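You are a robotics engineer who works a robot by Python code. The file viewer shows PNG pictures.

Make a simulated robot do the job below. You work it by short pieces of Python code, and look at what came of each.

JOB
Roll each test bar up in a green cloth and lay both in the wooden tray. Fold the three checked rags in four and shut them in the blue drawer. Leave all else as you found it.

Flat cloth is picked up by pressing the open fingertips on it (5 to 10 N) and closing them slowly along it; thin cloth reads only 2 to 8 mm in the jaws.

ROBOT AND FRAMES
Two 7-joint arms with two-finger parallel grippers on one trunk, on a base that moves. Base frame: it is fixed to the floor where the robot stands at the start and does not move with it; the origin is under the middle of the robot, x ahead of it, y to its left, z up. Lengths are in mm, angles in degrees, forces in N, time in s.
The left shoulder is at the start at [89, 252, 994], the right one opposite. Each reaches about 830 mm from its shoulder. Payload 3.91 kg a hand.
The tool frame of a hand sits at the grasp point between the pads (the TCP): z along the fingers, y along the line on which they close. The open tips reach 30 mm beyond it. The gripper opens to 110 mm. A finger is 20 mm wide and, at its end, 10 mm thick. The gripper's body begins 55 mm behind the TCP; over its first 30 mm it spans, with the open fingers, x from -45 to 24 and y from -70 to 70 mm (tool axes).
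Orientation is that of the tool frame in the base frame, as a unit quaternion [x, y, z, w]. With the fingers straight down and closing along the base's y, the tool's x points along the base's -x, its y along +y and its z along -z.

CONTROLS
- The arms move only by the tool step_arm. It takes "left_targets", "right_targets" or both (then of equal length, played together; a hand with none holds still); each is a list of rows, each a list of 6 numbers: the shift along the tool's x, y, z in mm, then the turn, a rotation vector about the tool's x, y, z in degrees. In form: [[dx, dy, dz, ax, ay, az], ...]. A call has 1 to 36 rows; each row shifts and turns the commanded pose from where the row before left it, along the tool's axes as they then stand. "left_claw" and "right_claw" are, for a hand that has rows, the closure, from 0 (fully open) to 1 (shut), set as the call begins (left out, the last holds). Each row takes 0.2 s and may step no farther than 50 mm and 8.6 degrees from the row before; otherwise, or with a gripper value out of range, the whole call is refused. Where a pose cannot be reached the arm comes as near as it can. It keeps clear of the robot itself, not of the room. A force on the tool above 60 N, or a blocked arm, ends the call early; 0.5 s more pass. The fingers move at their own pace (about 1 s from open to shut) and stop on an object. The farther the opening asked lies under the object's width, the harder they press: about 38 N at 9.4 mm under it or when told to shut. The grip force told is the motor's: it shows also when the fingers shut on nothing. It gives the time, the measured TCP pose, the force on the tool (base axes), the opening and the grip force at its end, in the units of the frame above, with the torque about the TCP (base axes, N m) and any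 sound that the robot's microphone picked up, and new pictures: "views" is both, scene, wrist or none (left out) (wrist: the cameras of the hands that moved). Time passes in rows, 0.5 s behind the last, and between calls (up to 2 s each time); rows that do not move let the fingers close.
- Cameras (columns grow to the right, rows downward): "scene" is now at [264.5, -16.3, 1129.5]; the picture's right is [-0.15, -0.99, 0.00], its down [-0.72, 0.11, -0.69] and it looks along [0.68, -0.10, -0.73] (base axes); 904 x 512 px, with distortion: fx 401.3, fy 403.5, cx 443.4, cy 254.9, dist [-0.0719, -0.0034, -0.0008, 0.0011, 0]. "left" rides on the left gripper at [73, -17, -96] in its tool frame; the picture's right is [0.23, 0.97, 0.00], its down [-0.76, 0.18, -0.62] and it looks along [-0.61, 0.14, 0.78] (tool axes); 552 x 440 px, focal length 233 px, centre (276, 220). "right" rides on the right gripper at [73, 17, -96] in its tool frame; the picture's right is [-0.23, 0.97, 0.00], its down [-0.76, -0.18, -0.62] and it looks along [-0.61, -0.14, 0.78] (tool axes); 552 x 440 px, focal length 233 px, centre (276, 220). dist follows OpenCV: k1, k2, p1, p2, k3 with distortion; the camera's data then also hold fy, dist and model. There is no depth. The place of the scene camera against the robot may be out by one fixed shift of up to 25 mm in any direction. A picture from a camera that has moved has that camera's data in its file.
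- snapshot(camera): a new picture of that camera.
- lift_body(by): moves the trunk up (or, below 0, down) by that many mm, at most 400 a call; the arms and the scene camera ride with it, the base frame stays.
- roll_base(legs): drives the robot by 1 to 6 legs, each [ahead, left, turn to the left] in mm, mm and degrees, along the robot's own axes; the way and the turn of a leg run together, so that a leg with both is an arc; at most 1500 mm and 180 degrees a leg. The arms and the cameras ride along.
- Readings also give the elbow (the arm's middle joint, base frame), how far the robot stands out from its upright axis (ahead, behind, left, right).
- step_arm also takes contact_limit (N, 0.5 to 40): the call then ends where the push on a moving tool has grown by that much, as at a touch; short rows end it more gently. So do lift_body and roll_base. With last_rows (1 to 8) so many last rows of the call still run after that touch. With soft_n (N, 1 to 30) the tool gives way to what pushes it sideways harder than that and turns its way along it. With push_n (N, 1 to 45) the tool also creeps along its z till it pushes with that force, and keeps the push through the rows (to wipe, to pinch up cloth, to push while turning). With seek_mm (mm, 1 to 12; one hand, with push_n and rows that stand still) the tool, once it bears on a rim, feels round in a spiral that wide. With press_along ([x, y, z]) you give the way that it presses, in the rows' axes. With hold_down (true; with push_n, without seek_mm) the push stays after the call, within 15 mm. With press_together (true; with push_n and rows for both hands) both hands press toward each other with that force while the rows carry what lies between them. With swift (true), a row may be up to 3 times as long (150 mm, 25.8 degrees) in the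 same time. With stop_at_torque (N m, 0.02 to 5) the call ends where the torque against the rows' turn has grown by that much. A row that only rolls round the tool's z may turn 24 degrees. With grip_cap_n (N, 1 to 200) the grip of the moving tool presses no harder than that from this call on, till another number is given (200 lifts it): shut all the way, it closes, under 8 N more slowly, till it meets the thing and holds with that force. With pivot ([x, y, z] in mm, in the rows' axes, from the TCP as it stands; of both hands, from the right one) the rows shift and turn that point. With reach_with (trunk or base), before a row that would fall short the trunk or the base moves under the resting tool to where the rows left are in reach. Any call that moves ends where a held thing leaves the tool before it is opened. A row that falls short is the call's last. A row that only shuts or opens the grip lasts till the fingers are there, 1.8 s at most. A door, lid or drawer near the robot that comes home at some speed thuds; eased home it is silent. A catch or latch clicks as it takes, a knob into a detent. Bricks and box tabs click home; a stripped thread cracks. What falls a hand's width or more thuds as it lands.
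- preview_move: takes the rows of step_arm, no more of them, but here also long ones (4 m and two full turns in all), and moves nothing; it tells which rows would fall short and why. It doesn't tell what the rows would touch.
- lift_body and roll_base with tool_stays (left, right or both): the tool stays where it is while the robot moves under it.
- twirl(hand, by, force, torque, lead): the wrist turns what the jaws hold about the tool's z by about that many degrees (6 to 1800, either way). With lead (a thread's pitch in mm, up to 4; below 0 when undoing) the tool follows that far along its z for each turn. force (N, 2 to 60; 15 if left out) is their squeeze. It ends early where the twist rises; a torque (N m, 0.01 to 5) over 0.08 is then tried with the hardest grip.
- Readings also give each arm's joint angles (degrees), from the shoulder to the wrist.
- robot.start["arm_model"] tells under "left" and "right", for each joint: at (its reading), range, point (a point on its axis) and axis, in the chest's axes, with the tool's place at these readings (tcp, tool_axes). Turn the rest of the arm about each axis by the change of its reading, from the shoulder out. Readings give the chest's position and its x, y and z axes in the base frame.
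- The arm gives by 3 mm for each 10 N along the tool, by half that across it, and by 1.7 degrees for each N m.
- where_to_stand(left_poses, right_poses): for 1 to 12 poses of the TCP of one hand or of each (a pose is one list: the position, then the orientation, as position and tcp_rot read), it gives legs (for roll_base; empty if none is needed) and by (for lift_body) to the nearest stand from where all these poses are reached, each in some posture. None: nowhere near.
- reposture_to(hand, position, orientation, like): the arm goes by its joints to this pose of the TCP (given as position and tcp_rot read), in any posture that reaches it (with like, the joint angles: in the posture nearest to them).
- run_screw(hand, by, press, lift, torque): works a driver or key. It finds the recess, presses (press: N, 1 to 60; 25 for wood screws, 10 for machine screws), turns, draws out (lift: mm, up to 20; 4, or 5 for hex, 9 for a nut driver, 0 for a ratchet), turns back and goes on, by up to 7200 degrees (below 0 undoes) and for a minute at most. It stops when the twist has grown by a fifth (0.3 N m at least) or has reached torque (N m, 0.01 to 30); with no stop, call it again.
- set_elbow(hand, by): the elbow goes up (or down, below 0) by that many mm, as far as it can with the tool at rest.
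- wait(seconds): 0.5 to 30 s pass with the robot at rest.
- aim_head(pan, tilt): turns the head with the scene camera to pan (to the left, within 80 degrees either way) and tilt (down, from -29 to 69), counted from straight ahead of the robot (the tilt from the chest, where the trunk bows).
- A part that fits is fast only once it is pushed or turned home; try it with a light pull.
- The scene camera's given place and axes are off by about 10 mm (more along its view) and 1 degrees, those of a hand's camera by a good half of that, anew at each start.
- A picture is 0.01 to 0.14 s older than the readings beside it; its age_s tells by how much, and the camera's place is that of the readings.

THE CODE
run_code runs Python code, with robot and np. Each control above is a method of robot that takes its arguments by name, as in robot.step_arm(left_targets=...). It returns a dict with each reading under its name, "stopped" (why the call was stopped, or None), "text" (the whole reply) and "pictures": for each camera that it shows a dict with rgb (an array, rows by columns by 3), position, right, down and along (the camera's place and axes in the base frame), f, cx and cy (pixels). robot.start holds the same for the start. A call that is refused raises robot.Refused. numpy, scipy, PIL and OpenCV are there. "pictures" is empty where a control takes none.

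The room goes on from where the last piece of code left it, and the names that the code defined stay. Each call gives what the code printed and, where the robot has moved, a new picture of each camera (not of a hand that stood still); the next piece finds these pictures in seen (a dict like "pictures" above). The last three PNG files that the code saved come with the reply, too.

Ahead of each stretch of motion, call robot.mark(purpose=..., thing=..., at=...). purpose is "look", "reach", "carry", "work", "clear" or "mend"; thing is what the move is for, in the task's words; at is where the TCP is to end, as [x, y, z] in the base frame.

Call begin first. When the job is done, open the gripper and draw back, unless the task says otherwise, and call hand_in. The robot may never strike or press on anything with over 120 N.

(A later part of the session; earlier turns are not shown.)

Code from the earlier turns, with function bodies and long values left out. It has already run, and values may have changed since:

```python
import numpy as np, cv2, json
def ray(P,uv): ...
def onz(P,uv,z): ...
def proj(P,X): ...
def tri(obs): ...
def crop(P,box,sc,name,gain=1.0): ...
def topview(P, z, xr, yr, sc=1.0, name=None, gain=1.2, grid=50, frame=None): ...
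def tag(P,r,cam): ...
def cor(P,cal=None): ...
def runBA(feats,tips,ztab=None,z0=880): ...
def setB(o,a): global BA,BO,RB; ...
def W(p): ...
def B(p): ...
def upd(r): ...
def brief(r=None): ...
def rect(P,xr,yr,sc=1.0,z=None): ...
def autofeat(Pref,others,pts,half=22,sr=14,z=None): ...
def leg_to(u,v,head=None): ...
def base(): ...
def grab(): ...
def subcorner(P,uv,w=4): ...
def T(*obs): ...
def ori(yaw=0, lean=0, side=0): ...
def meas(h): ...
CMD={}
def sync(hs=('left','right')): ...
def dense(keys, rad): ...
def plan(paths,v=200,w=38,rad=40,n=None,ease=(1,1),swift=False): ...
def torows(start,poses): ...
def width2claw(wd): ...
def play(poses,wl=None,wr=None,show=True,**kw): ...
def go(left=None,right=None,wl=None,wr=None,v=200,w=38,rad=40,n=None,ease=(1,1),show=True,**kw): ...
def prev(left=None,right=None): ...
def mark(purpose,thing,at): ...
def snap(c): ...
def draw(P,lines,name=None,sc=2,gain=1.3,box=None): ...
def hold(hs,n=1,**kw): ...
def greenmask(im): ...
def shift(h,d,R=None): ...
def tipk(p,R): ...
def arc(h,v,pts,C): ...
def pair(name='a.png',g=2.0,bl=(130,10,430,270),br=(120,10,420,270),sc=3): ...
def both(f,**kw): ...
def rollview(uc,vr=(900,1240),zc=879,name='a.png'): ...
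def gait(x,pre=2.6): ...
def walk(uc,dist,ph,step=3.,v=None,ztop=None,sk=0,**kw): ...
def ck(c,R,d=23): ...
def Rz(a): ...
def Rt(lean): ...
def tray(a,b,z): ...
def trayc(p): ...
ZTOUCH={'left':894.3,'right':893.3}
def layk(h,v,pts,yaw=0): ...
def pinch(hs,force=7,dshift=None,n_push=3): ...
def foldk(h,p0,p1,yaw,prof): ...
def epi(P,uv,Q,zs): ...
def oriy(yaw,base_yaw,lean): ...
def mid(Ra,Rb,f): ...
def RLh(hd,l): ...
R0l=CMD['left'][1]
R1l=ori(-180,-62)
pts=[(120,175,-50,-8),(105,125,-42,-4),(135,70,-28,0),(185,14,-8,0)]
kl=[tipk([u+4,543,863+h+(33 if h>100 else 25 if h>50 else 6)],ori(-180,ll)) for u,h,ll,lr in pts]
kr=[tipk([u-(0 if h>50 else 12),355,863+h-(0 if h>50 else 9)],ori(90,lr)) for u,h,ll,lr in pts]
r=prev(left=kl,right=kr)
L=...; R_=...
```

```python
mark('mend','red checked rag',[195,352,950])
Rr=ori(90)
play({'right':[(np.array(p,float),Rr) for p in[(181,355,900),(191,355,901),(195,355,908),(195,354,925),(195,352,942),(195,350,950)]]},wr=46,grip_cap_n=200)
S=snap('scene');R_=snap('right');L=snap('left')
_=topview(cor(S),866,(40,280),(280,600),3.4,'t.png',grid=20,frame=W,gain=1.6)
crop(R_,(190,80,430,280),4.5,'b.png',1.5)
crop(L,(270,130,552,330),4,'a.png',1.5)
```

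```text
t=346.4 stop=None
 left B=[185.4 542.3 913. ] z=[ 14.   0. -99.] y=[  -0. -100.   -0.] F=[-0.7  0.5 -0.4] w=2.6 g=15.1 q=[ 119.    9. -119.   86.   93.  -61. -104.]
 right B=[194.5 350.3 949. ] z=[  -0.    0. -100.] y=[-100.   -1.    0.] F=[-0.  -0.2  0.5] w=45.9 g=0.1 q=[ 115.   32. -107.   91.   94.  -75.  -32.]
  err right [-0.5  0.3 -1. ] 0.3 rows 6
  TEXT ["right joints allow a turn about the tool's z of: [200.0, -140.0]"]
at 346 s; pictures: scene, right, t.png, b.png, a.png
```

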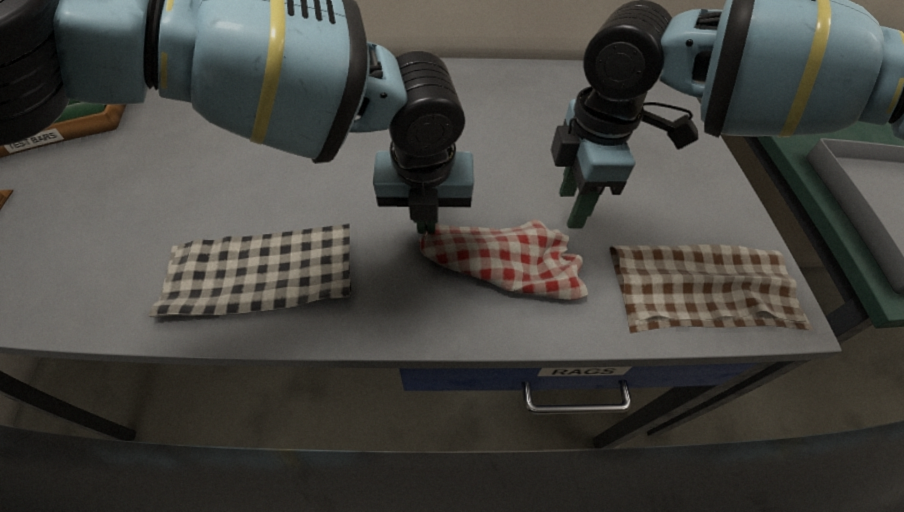

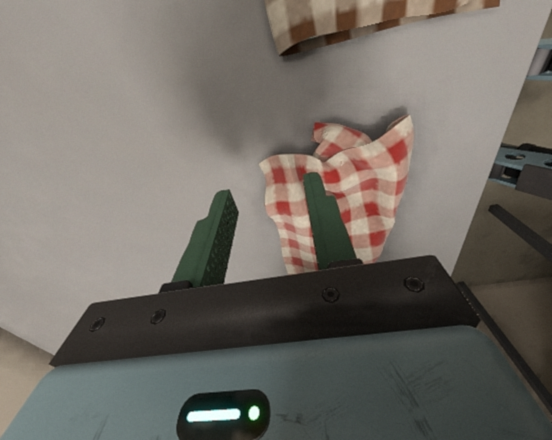

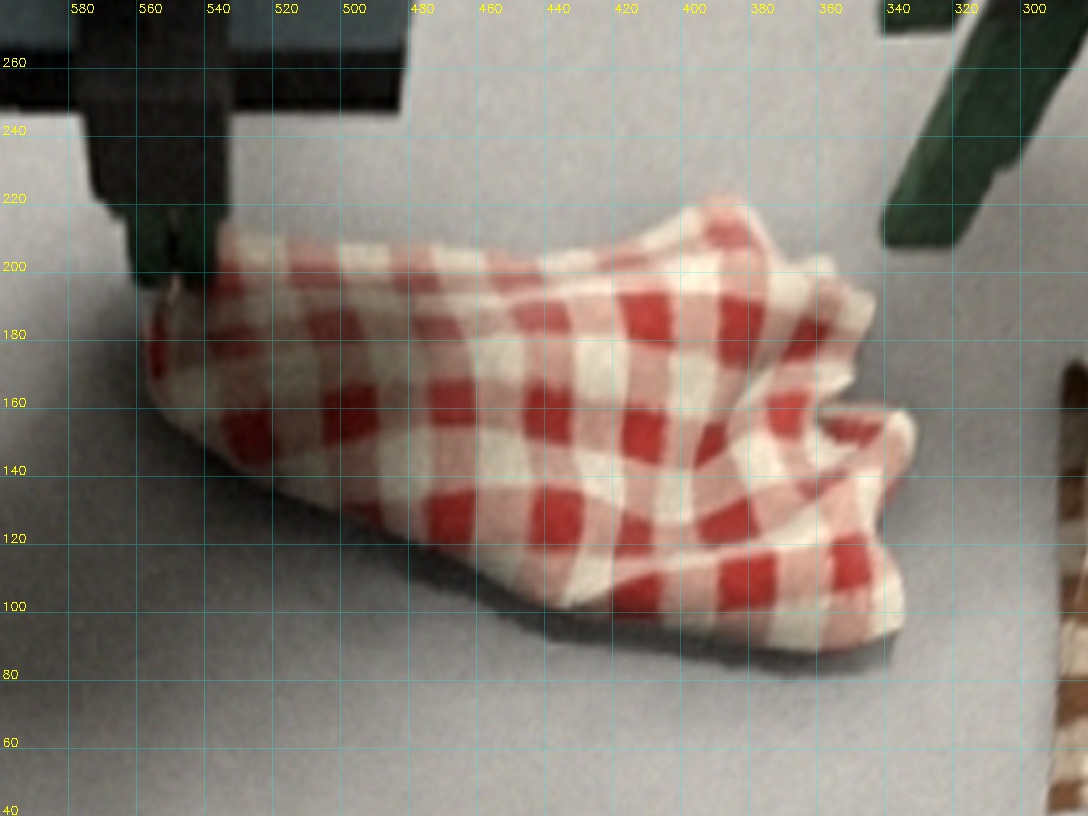

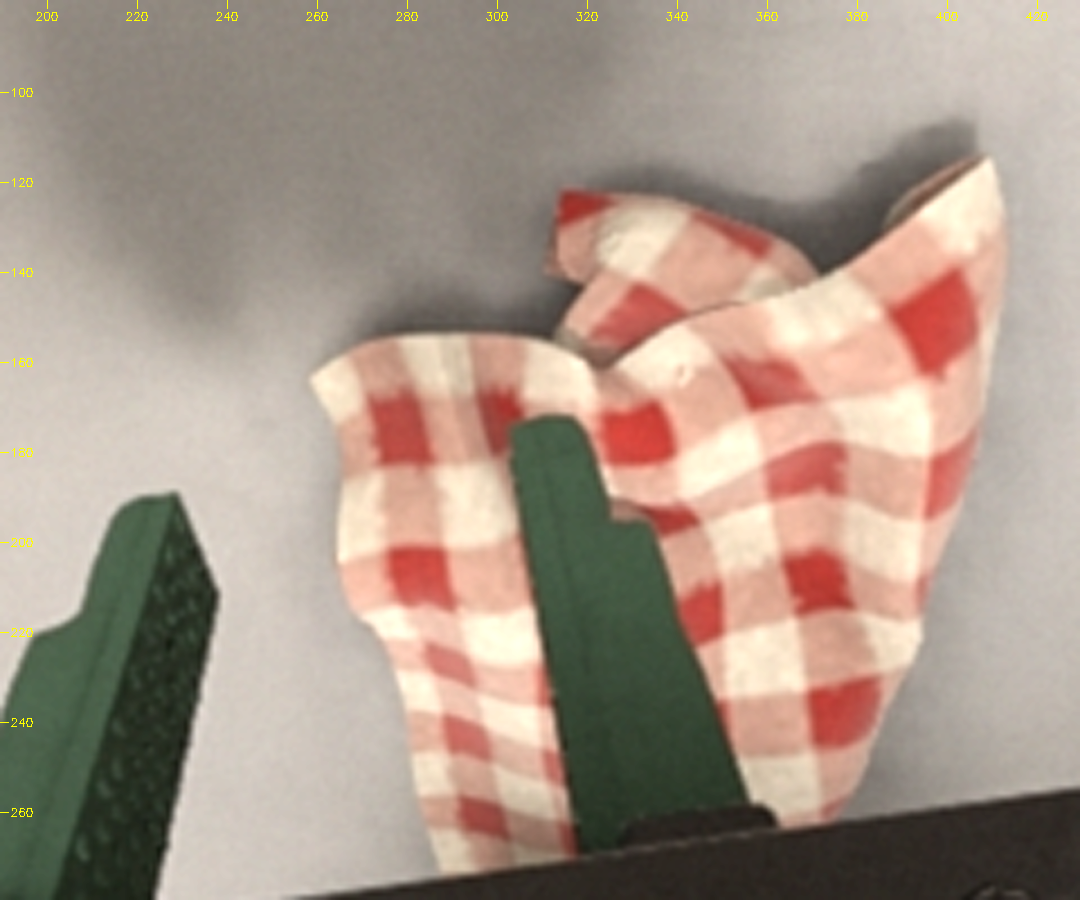

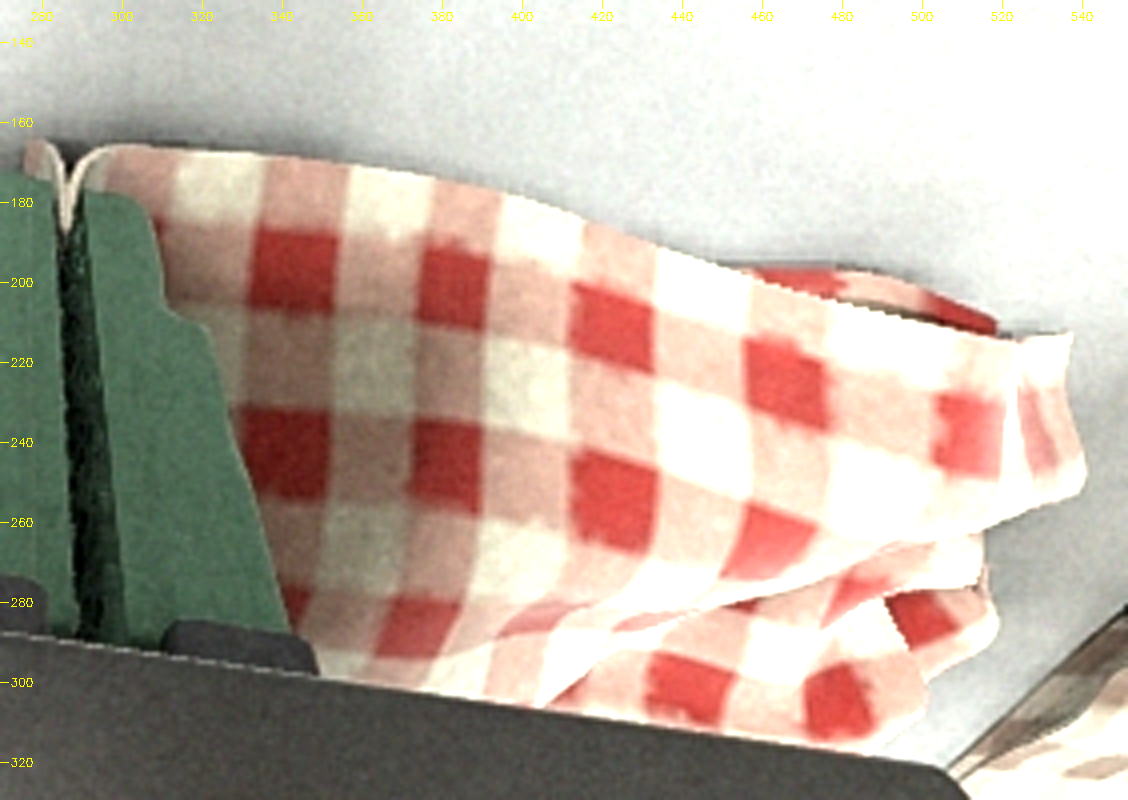

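```python
print('D',T((R_,(259,164)),(L,(537,213))))
print('R1',T((R_,(278,175)),(L,(528,237))))
print('R(2nd along AD)',T((R_,(282,208)),(L,(511,238))))
for uv in[(518,212),(457,197),(490,199)]: print(B(onz(cor(L),uv,865)))
print(B(onz(cor(R_),(314,122),870)))
```

```text
D (array([204.2, 352. , 866.4]), [array([ 1.1, -0. ]), array([ 1.2, -0.9])])
R1 (array([189.4, 359.5, 877.7]), [array([1.7, 0. ]), array([ 1.7, -1.4])])
R(2nd along AD) (array([190.8, 385.3, 887.3]), [array([2.5, 0.1]), array([ 2.7, -2.4])])
[200.8 365.4 865. ]
[202.  418.4 865. ]
[205.6 393.7 865. ]
[157.3 327.4 870. ]
at 346 s; pictures: none, as the robot has not moved
```

```python
tipL=meas('left')[0]+30*meas('left')[1][:,2]
kl=[tipk(tipL+[0,3,0],ori(-180,-8,12))]
kr=[(np.array([192,370,935.]),ori(165)),(np.array([190,377,912.]),ori(180)),(np.array([190,377,ZTOUCH['right']+3.0]),ori(180))]
r=prev(left=kl*3,right=kr)
if 'every row' in r['text']:
    mark('mend','red checked rag',[250,390,895])
    go(left=kl,right=kr,v=100,rad=10)
    R_=snap('right');crop(R_,(150,80,430,280),4,'b.png',1.5)
```

```text
every row is in reach
t=350.2 stop=None
 left B=[186.6 551.2 912.4] z=[ 14. -21. -97.] y=[ -3. -98.  20.] F=[-0.7  0.1 -0.1] w=2.6 g=15.3 q=[ 116.   18. -116.   91.   92.  -52. -108.]
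 right B=[189.7 378.1 896.7] z=[   0.    0. -100.] y=[   0. -100.   -0.] F=[-0.5 -0.8  3.8] w=45.9 g=0.1 q=[ 110.   28. -109.   89.   90.  -71. -119.]
  err left [ 1.  -0.4  0. ] 0.1 rows 15
  err right [-0.3  1.1  0.4] 0.3 rows 15
  TEXT ["left joints allow a turn about the tool's z of: [60.0, -280.0]", "right joints allow a turn about the tool's z of: [290.0, -50.0]"]
at 350 s; pictures: scene, right, left, b.png
```

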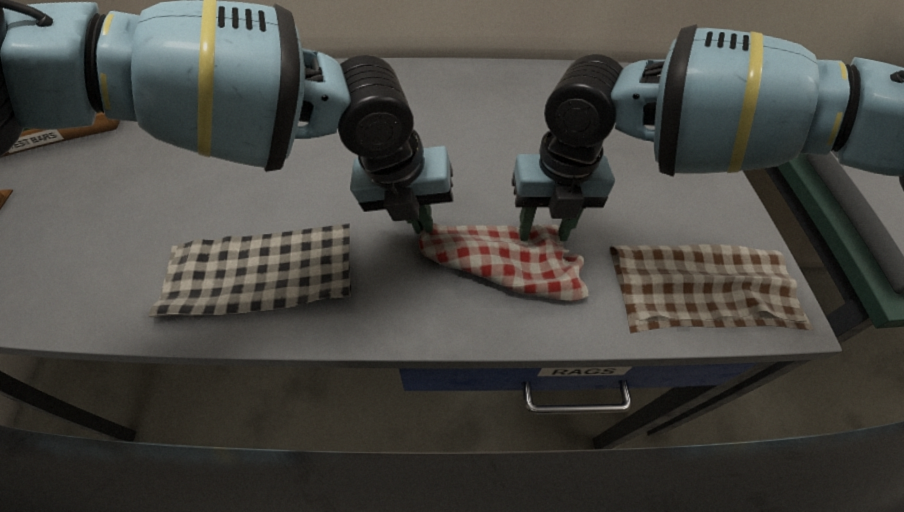

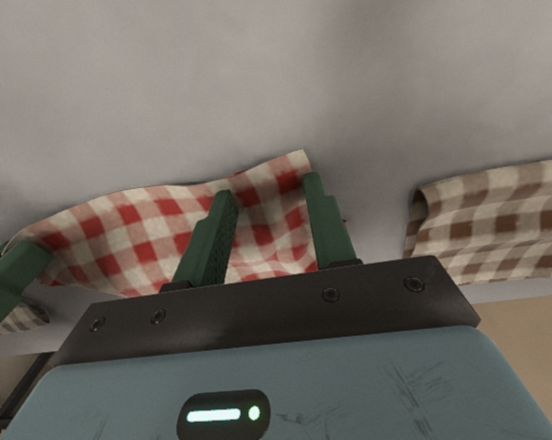

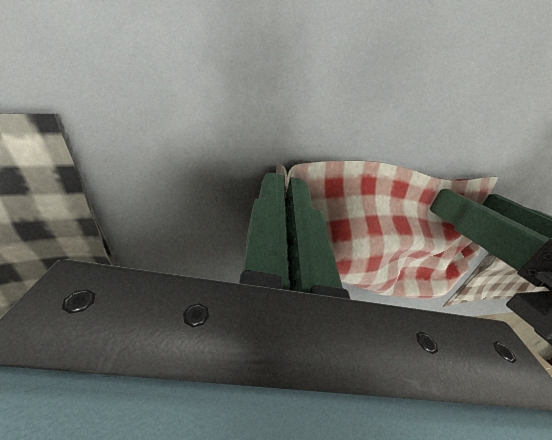

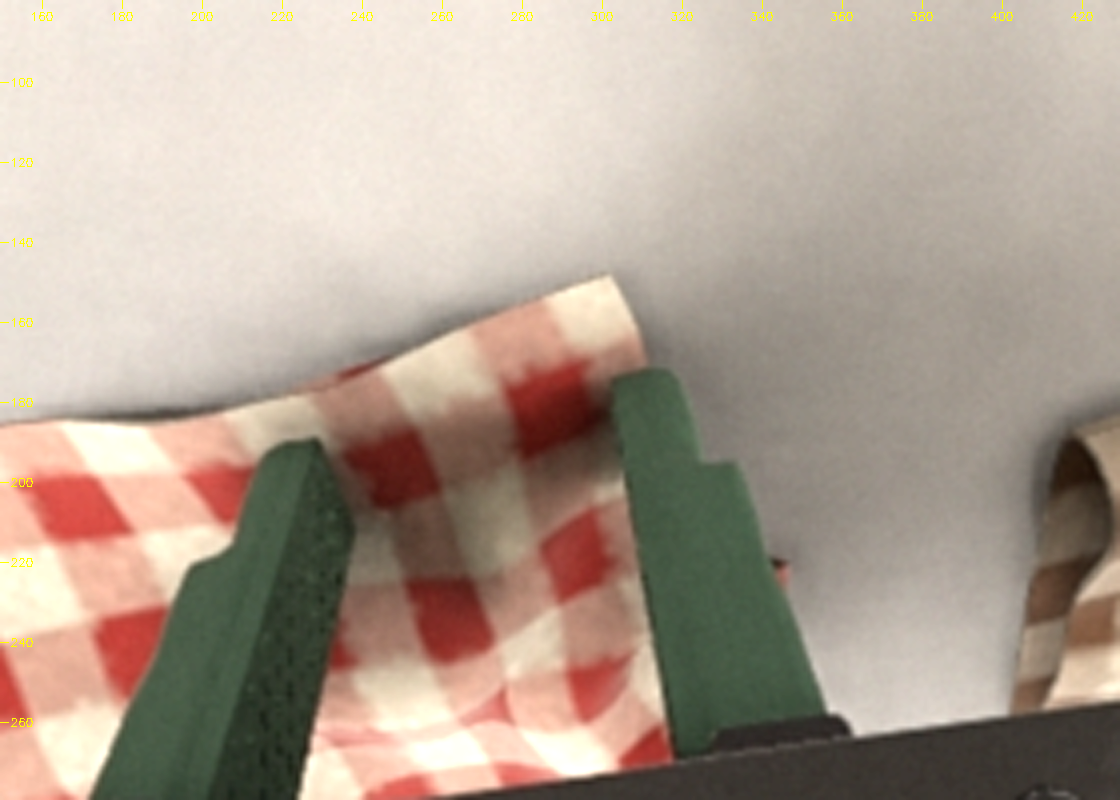

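```python
c0=np.array([189,545.]);p0=np.array([190,377.])-c0
def arcp(a,z): 
    q=Rz(a)[:2,:2]@p0+c0;return (np.array([*q,z]),ori(180+a))
ps=[arcp(a,897.0) for a in(1.5,4.5,8,11.5,15,18.5,21.5,24,25)]
play({'right':ps},push_n=2)
R_=snap('right');crop(R_,(150,80,430,280),4,'b.png',1.5)
S=snap('scene');_=topview(cor(S),866,(40,320),(280,600),3.2,'t.png',grid=20,frame=W,gain=1.6)
```

```text
t=352.5 stop=None
 left B=[186.  550.5 912. ] z=[ 14. -21. -97.] y=[ -3. -98.  20.] F=[-0.4 -0.3 -0.1] w=2.6 g=15.0 q=[ 116.   18. -116.   91.   92.  -52. -108.]
 right B=[260.5 393.9 897. ] z=[  -0.    1. -100.] y=[ 42. -91.  -1.] F=[-0.7  0.   1.7] w=46.2 g=0.7 q=[ 106.   17. -105.   65.   94.  -74. -157.]
  err right [0. 0. 0.] 0.0 rows 9
  TEXT ["right joints allow a turn about the tool's z of: [330.0, -10.0]"]
at 353 s; pictures: scene, right, b.png, t.png
```

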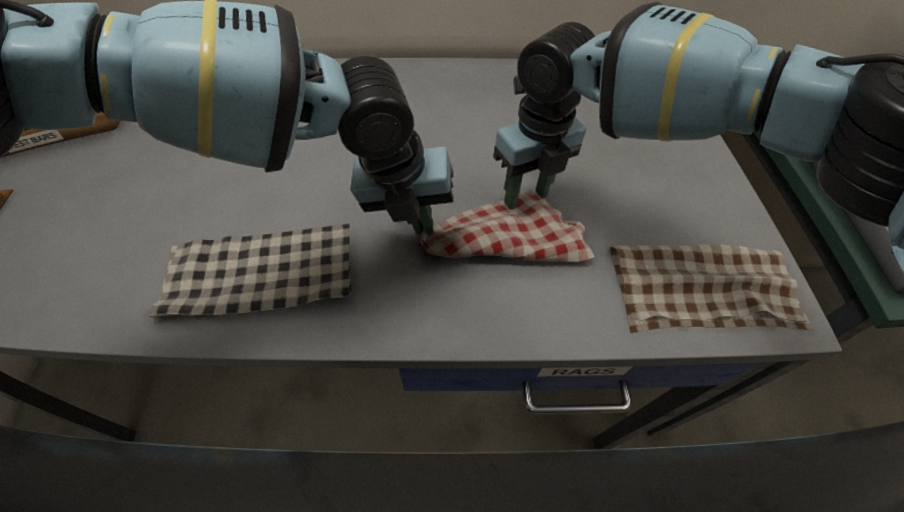

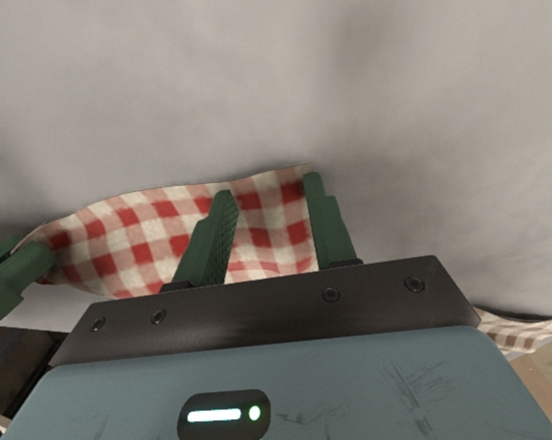

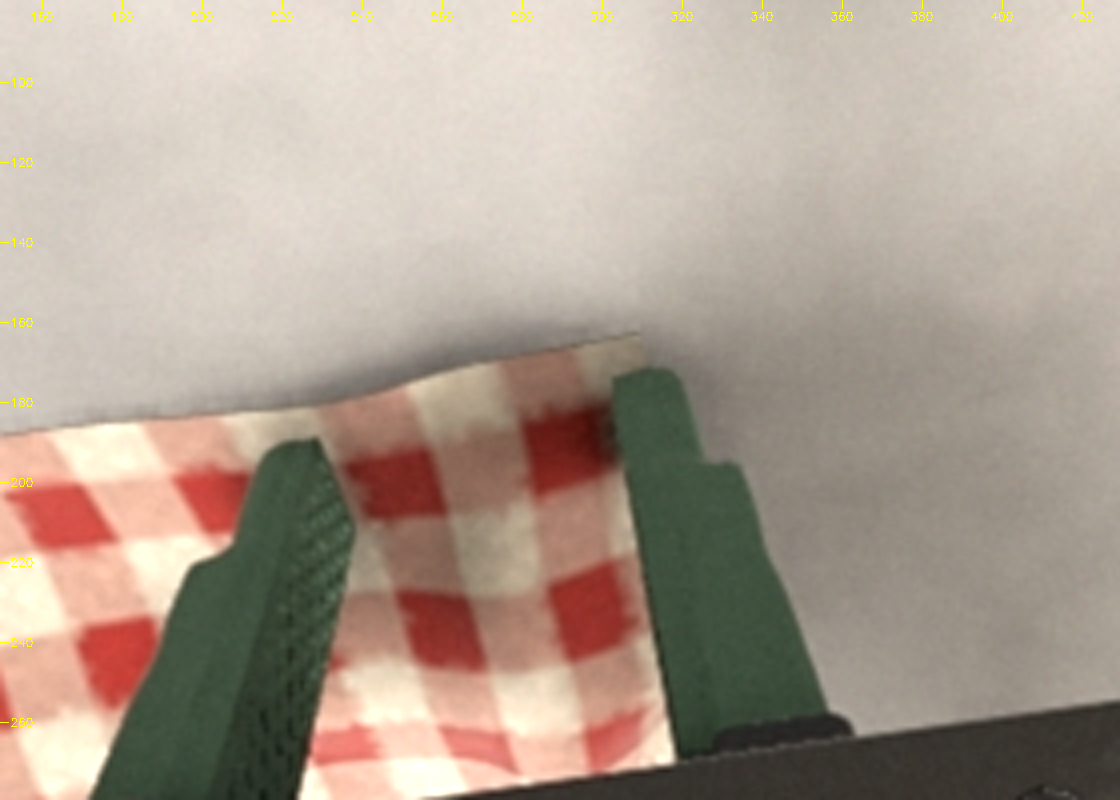

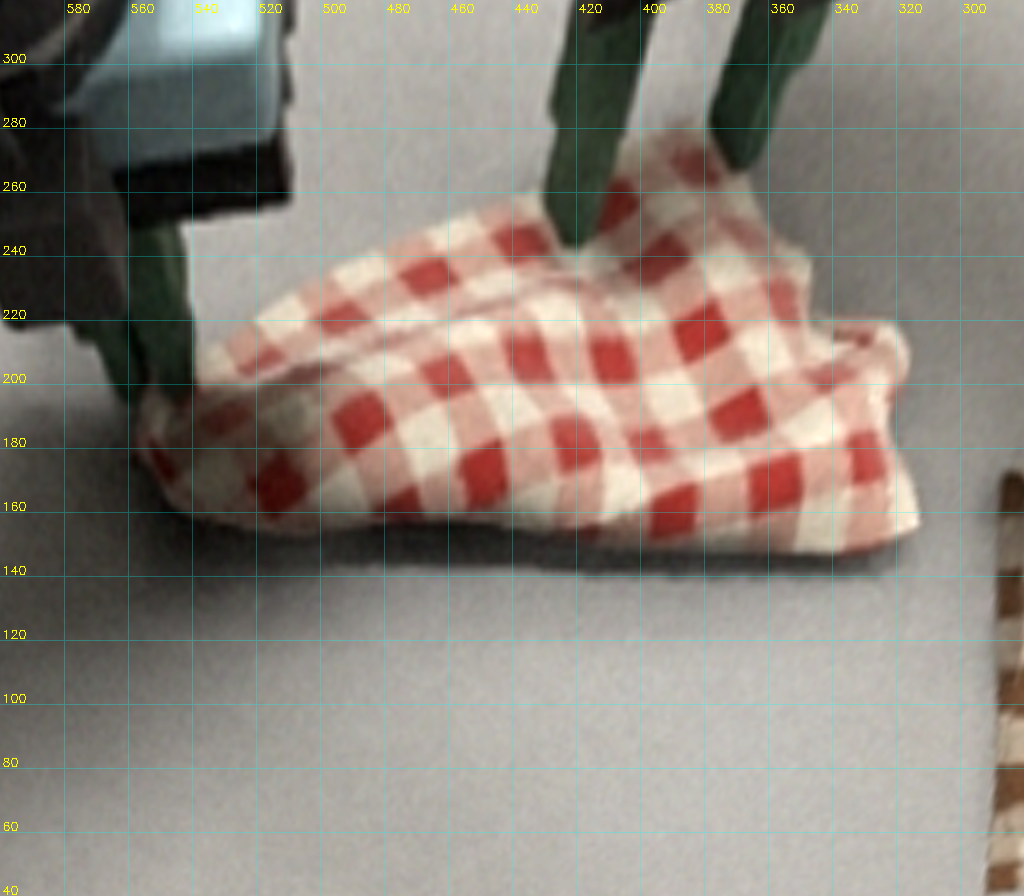

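```python
RR3=Rz(85)@ori(0,-76)
kl=[tipk([190,545,900],ori(-181,-8,10)),tipk([198,535,1000],ori(-200,-14,5)),tipk([208,525,1130],ori(-228,-24)),tipk([215,520,1235],ori(-255,-32))]
kr=[(np.array([258,385,945.]),ori(200)),(np.array([245,335,1000.]),ori(160)),tipk([230,330,1005],mid(ori(105),RR3,.3)),tipk([225,360,1025],RR3)]
r=prev(left=kl,right=kr)
if 'every row' in r['text']:
    mark('mend','red checked rag',kr[-1][0])
    go(left=kl,right=kr,v=170,rad=30,wr=44)
    S=snap('scene');R_=snap('right');L=snap('left')
    crop(S,(330,0,630,260),3.5,'a.png',1.8)
    crop(R_,(130,0,460,300),3,'b.png',1.5)
    crop(L,(130,20,460,300),3,'c.png',1.5)
```

```text
left hand would fall short: row 4 (row 4: joint 7 at its end (1 is at the shoulder); short by 28.0 mm and 8.0 degrees; another posture of the arm reaches the last pose; with reach_with the robot looks for a place from which the rows are in reach)
at 353 s; pictures: scene
```

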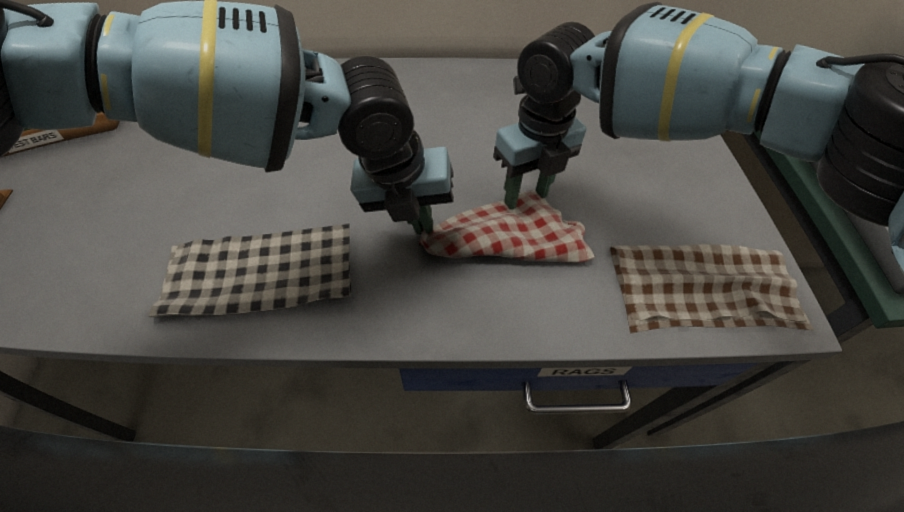

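```python
import io,contextlib
def ok(**kw):
    with contextlib.redirect_stdout(io.StringIO()): r=prev(**kw)
    return 'every row' in r['text'],r['text'][:150]
for (u,v,yaw,ln,sd) in[(215,520,-242,-32,0),(170,480,-255,-32,0),(170,480,-265,-38,0),(170,450,-270,-40,0),(190,480,-260,-45,0),(170,480,-270,-40,-15),(170,480,-270,-40,15),(150,430,-280,-40,0)]:
    k=[tipk([190,545,900],ori(-181,-8,10)),tipk([(190+u)/2,(545+v)/2,1080],ori((-181+yaw)/2,(ln-8)/2,5)),tipk([u,v,1225],ori(yaw,ln,sd))]
    print(u,v,yaw,ln,sd,ok(left=k))
```

```text
215 520 -242 -32 0 (True, 'every row is in reach')
170 480 -255 -32 0 (True, 'every row is in reach')
170 480 -265 -38 0 (False, 'left hand would fall short: row 3 (row 3: joint 7 at its end (1 is at the shoulder); short by 17.0 mm and 5.0 degrees; another posture of the arm reac')
170 450 -270 -40 0 (False, 'left hand would fall short: row 3 (row 3: joint 7 at its end (1 is at the shoulder); short by 27.0 mm and 9.0 degrees; another posture of the arm reac')
190 480 -260 -45 0 (True, 'every row is in reach')
170 480 -270 -40 -15 (False, 'left hand would fall short: row 3 (row 3: joint 7 at its end (1 is at the shoulder); short by 29.0 mm and 9.0 degrees; another posture of the arm reac')
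170 480 -270 -40 15 (False, 'left hand would fall short: row 3 (row 3: joint 7 at its end (1 is at the shoulder); short by 28.0 mm and 10.0 degrees; another posture of the arm rea')
150 430 -280 -40 0 (False, 'left hand would fall short: row 3 (row 3: joint 7 at its end (1 is at the shoulder); short by 50.0 mm and 17.0 degrees; another posture of the arm rea')
at 353 s; pictures: scene
```

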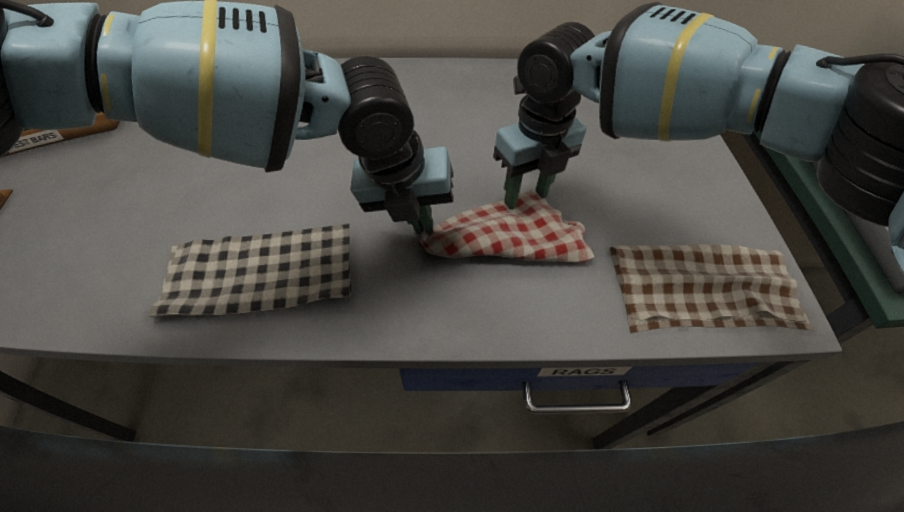

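```python
kl=[tipk([190,545,900],ori(-181,-8,10)),tipk([188,530,1000],ori(-200,-16,5)),tipk([184,510,1130],ori(-228,-30)),tipk([180,495,1235],ori(-255,-42))]
kr=[(np.array([258,385,945.]),ori(200)),(np.array([240,320,1000.]),ori(160)),tipk([215,310,1005],mid(ori(105),RR3,.3)),tipk([200,335,1025],RR3)]
r=prev(left=kl,right=kr)
if 'every row' in r['text']:
    mark('mend','red checked rag',kr[-1][0])
    go(left=kl,right=kr,v=170,rad=30,wr=44)
    S=snap('scene');R_=snap('right');L=snap('left')
    crop(S,(330,0,630,260),3.5,'a.png',1.8)
    crop(R_,(130,0,460,300),3,'b.png',1.5)
    crop(L,(130,20,460,300),3,'c.png',1.5)
```

```text
every row is in reach
t=358.1 stop=None
 left B=[ 160.7  494.  1257. ] z=[ 67.   0. -74.] y=[-72. -26. -65.] F=[-0.9  0.1 -0.7] w=2.6 g=15.9 q=[ 153.    9. -102.   98.   90.  -78. -167.]
 right B=[ 197.7  306.5 1031.4] z=[  9.  96. -25.] y=[-100.    9.   -1.] F=[ 2.2  0.1 -0.3] w=44.0 g=0.0 q=[ 83.  58. -72.  88. 152. -55. -87.]
  err left [ 0.8 -1.  -0.3] 0.1 rows 25
  err right [ 0.3  0.5 -0.9] 0.7 rows 25
  TEXT ["left joints allow a turn about the tool's z of: [0.0, -340.0]", "right joints allow a turn about the tool's z of: [260.0, -100.0]"]
at 358 s; pictures: scene, right, left, a.png, b.png, c.png
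```

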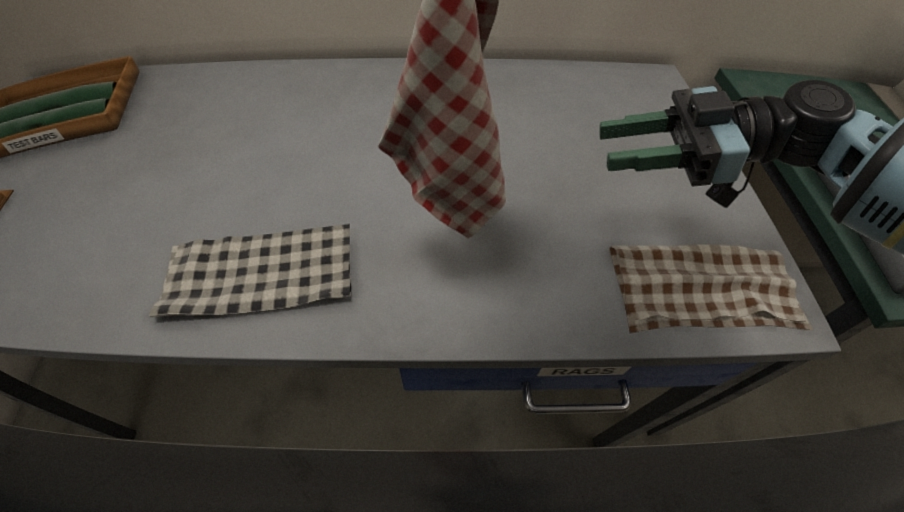

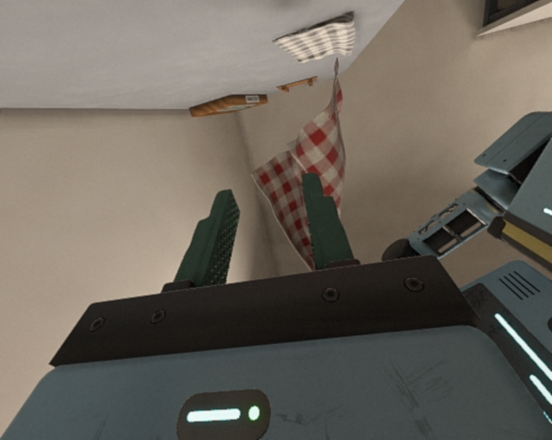

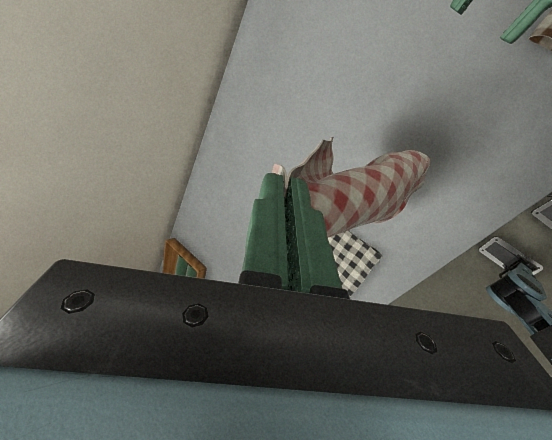

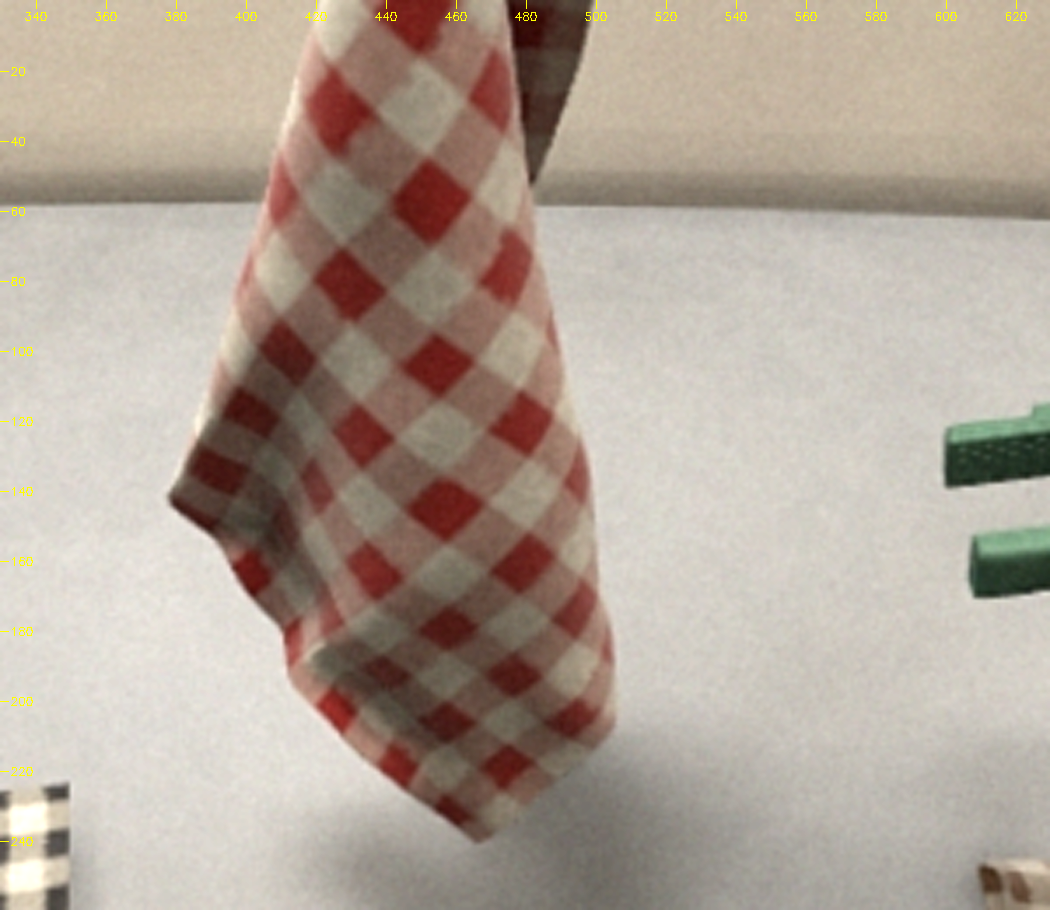

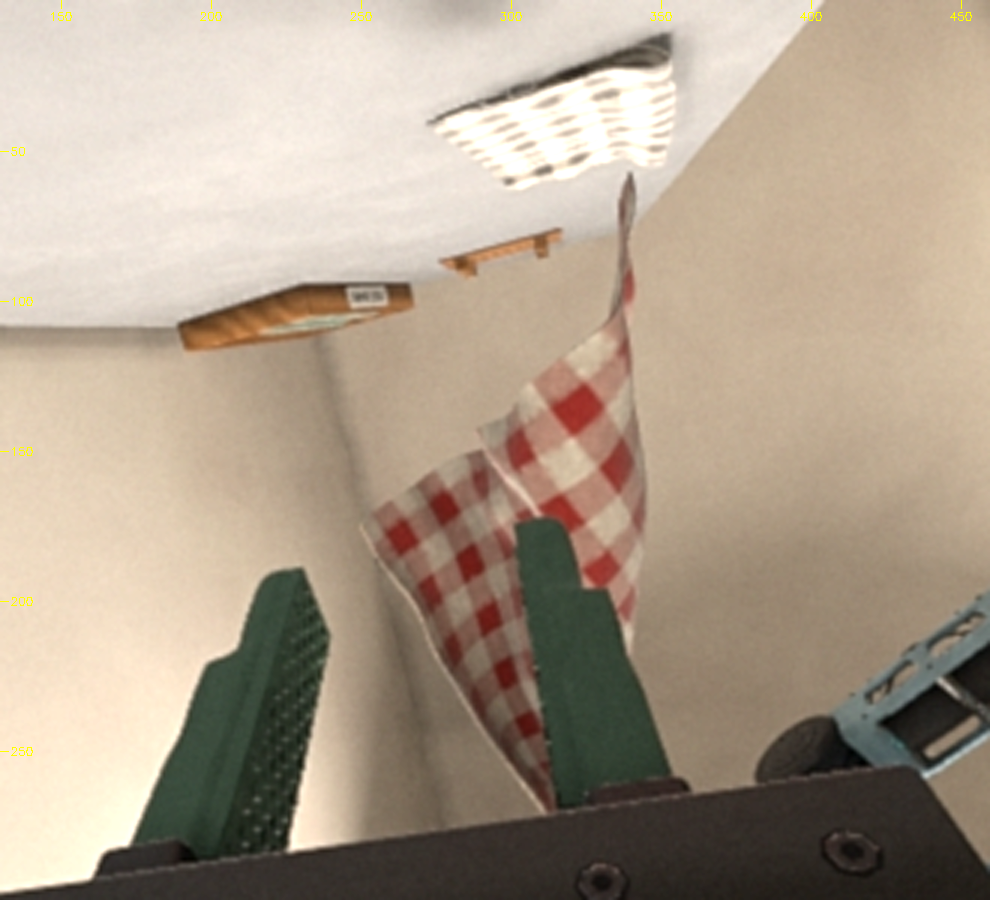

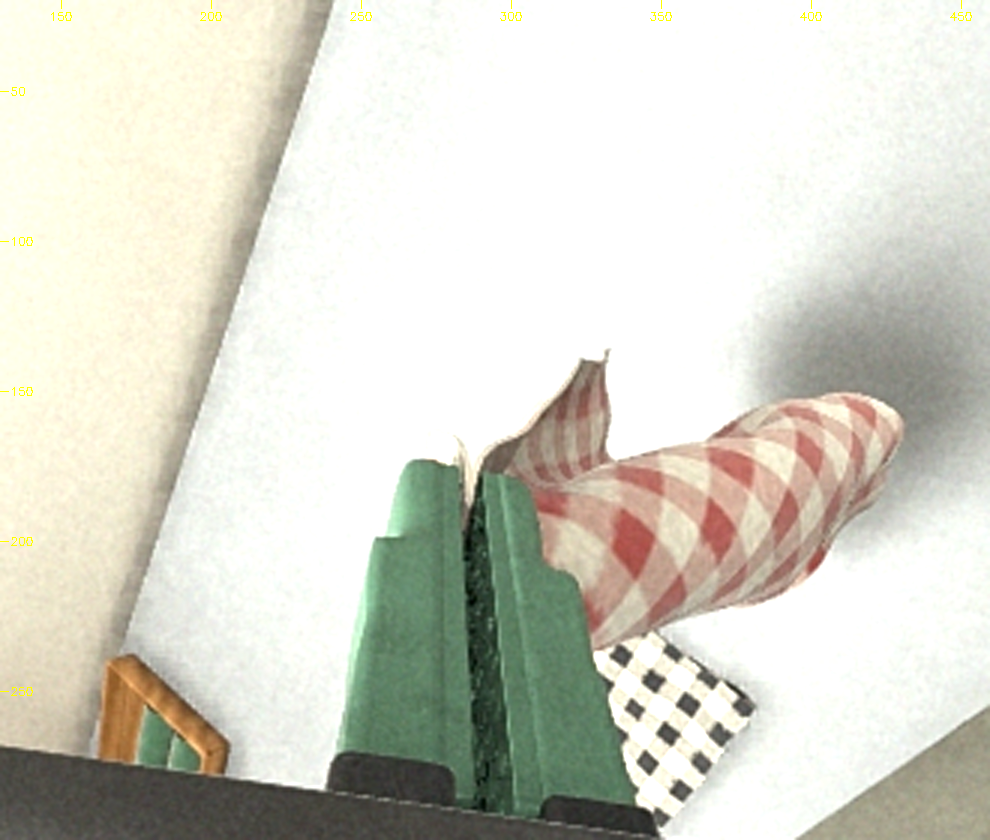

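```python
R_=snap('right');L=snap('left');S=snap('scene')
crop(R_,(230,125,340,275),7,'b.png',1.4)
crop(L,(275,120,365,200),11,'c.png',1.2)
crop(S,(440,0,540,100),8,'a.png',2)
```

```text
at 360 s; pictures: b.png, c.png, a.png
```

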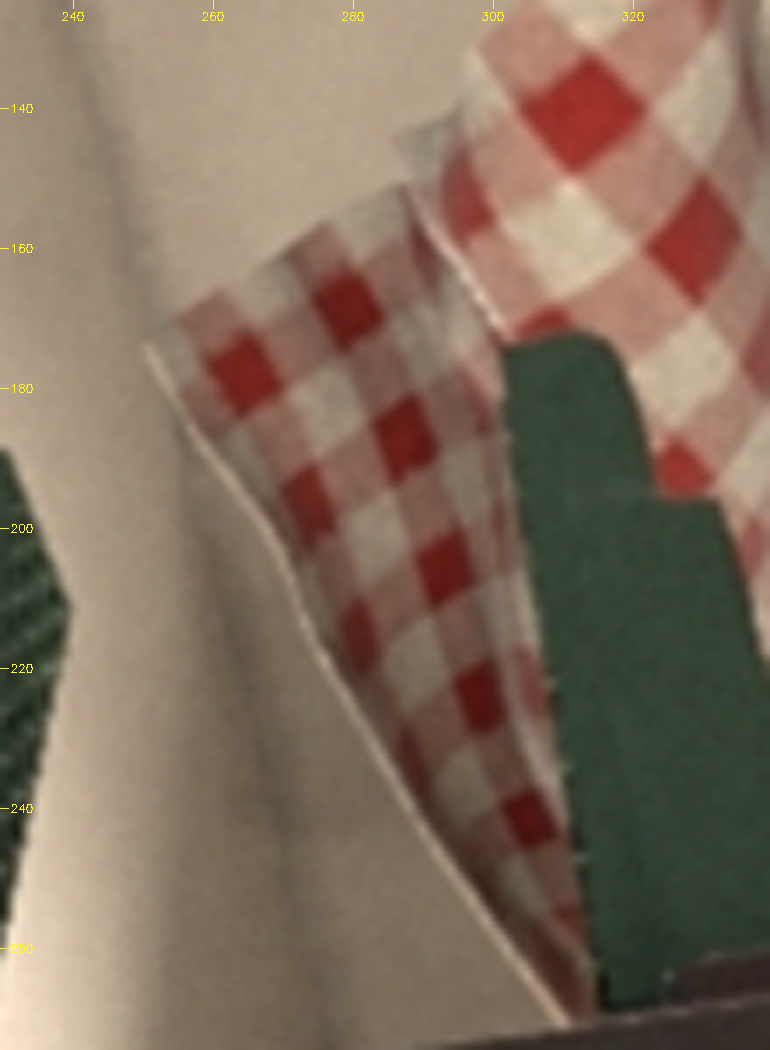

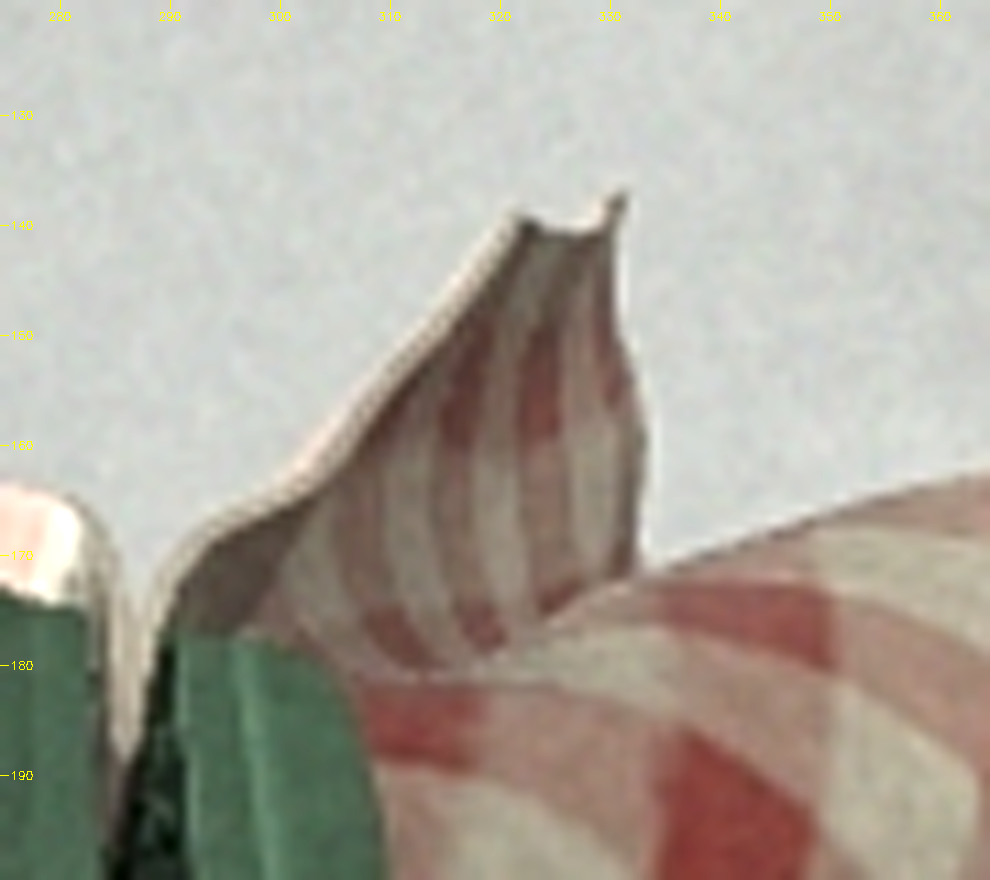

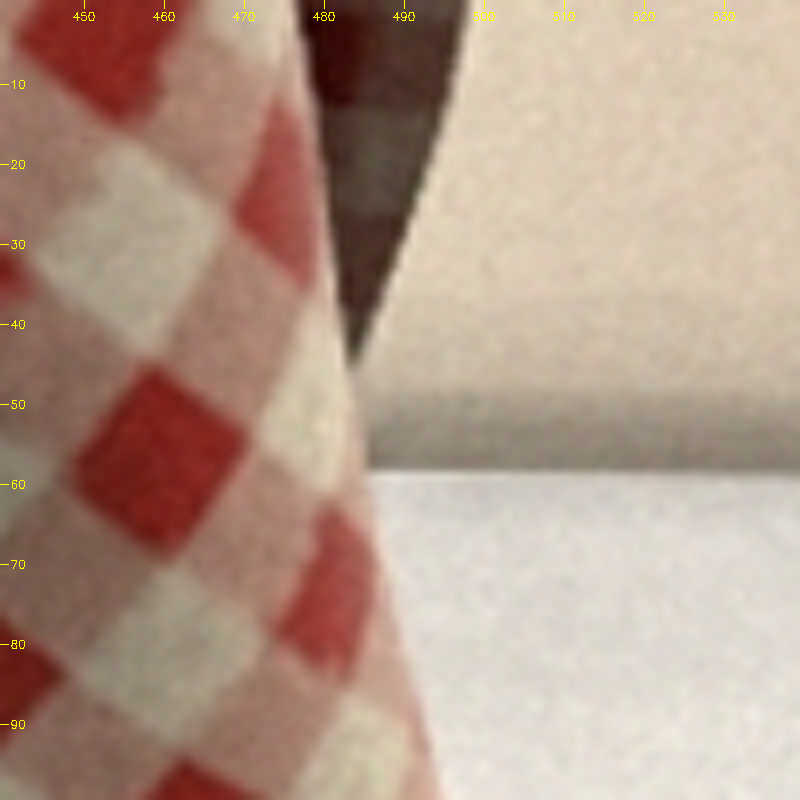

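```python
pp={}
for nm,a,b_ in[('D',(250,173),(331,137)),('R11',(264,178),(330,152)),('R21',(273,196),(323.5,154)),('R31',(280,216),(317,155)),('R22',(287,187),(324,176)),('R32',(293,206),(318,177)),('R42',(298,224),(311,178)),('E60',(268,203),(321,140))]:
    pp[nm],e=T((R_,a),(L,b_));print(nm,pp[nm],e)
print(proj(cor(S),W(pp['D'])[None]))
print(meas('left')[0]+30*meas('left')[1][:,2])
```

```text
D [ 254.8  490.9 1037.3] [array([ 2.3, -1.4]), array([-1.5, -2.2])]
R11 [ 240.3  503.7 1049.6] [array([ 2.9, -1.6]), array([-2. , -2.7])]
R21 [ 234.5  504.  1077.4] [array([ 2.1, -1.1]), array([-1.7, -2.2])]
R31 [ 229.4  501.1 1107.5] [array([ 2.5, -1.4]), array([-2.2, -3. ])]
R22 [ 217.3  525.4 1074.3] [array([ 1.2, -0.6]), array([-1. , -1.2])]
R32 [ 213.1  520.9 1103.5] [array([ 1.2, -0.6]), array([-1.1, -1.4])]
R42 [ 209.5  516.3 1131.7] [array([ 1.5, -0.7]), array([-1.5, -1.9])]
E60 [ 242.8  492.3 1083.2] [array([ 0.9, -0.5]), array([-0.7, -1. ])]
[[472.4 104.4]]
[ 180.8  494.  1234.7]
at 360 s; pictures: none, as the robot has not moved
```

```python
tip=np.array([238,508,1050.])
for hd in(120,114,108,102,96):
    RG=Rz(hd)@ori(0,-78)
    kr=[tipk(tip-70*RG[:,2]+[0,0,-6],RG),tipk(tip,RG)]
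    o=ok(right=kr);print(hd,o)
    if o[0]: break
if o[0]:
    mark('mend','red checked rag',kr[-1][0])
    go(right=kr,v=130,rad=25,wr=44)
    R_=snap('right');L=snap('left')
    crop(R_,(170,80,400,290),4.5,'b.png',1.5)
    crop(L,(270,80,420,220),7,'c.png',1.2)
```

```text
120 (False, 'right hand would fall short: row 1, 2 (row 1: the arm is stretched; short by 23.0 mm and 5.0 degrees; another posture of the arm reaches the last pose')
114 (True, 'every row is in reach')
t=363.5 stop=None
 left B=[ 160.8  493.8 1256.8] z=[ 67.   0. -74.] y=[-72. -26. -65.] F=[-1.   0.2 -0.5] w=2.6 g=15.4 q=[ 153.    9. -102.   98.   90.  -78. -167.]
 right B=[ 248.9  482.  1055.3] z=[-39.  89. -22.] y=[-91. -41.  -1.] F=[1.5 0.  0.1] w=44.0 g=0.0 q=[ 92.  14. -65.  42. 141. -90. -90.]
  err right [-1.1  0.8 -0.9] 0.6 rows 10
  TEXT ["right joints allow a turn about the tool's z of: [270.0, -80.0]"]
at 364 s; pictures: scene, right, b.png, c.png
```

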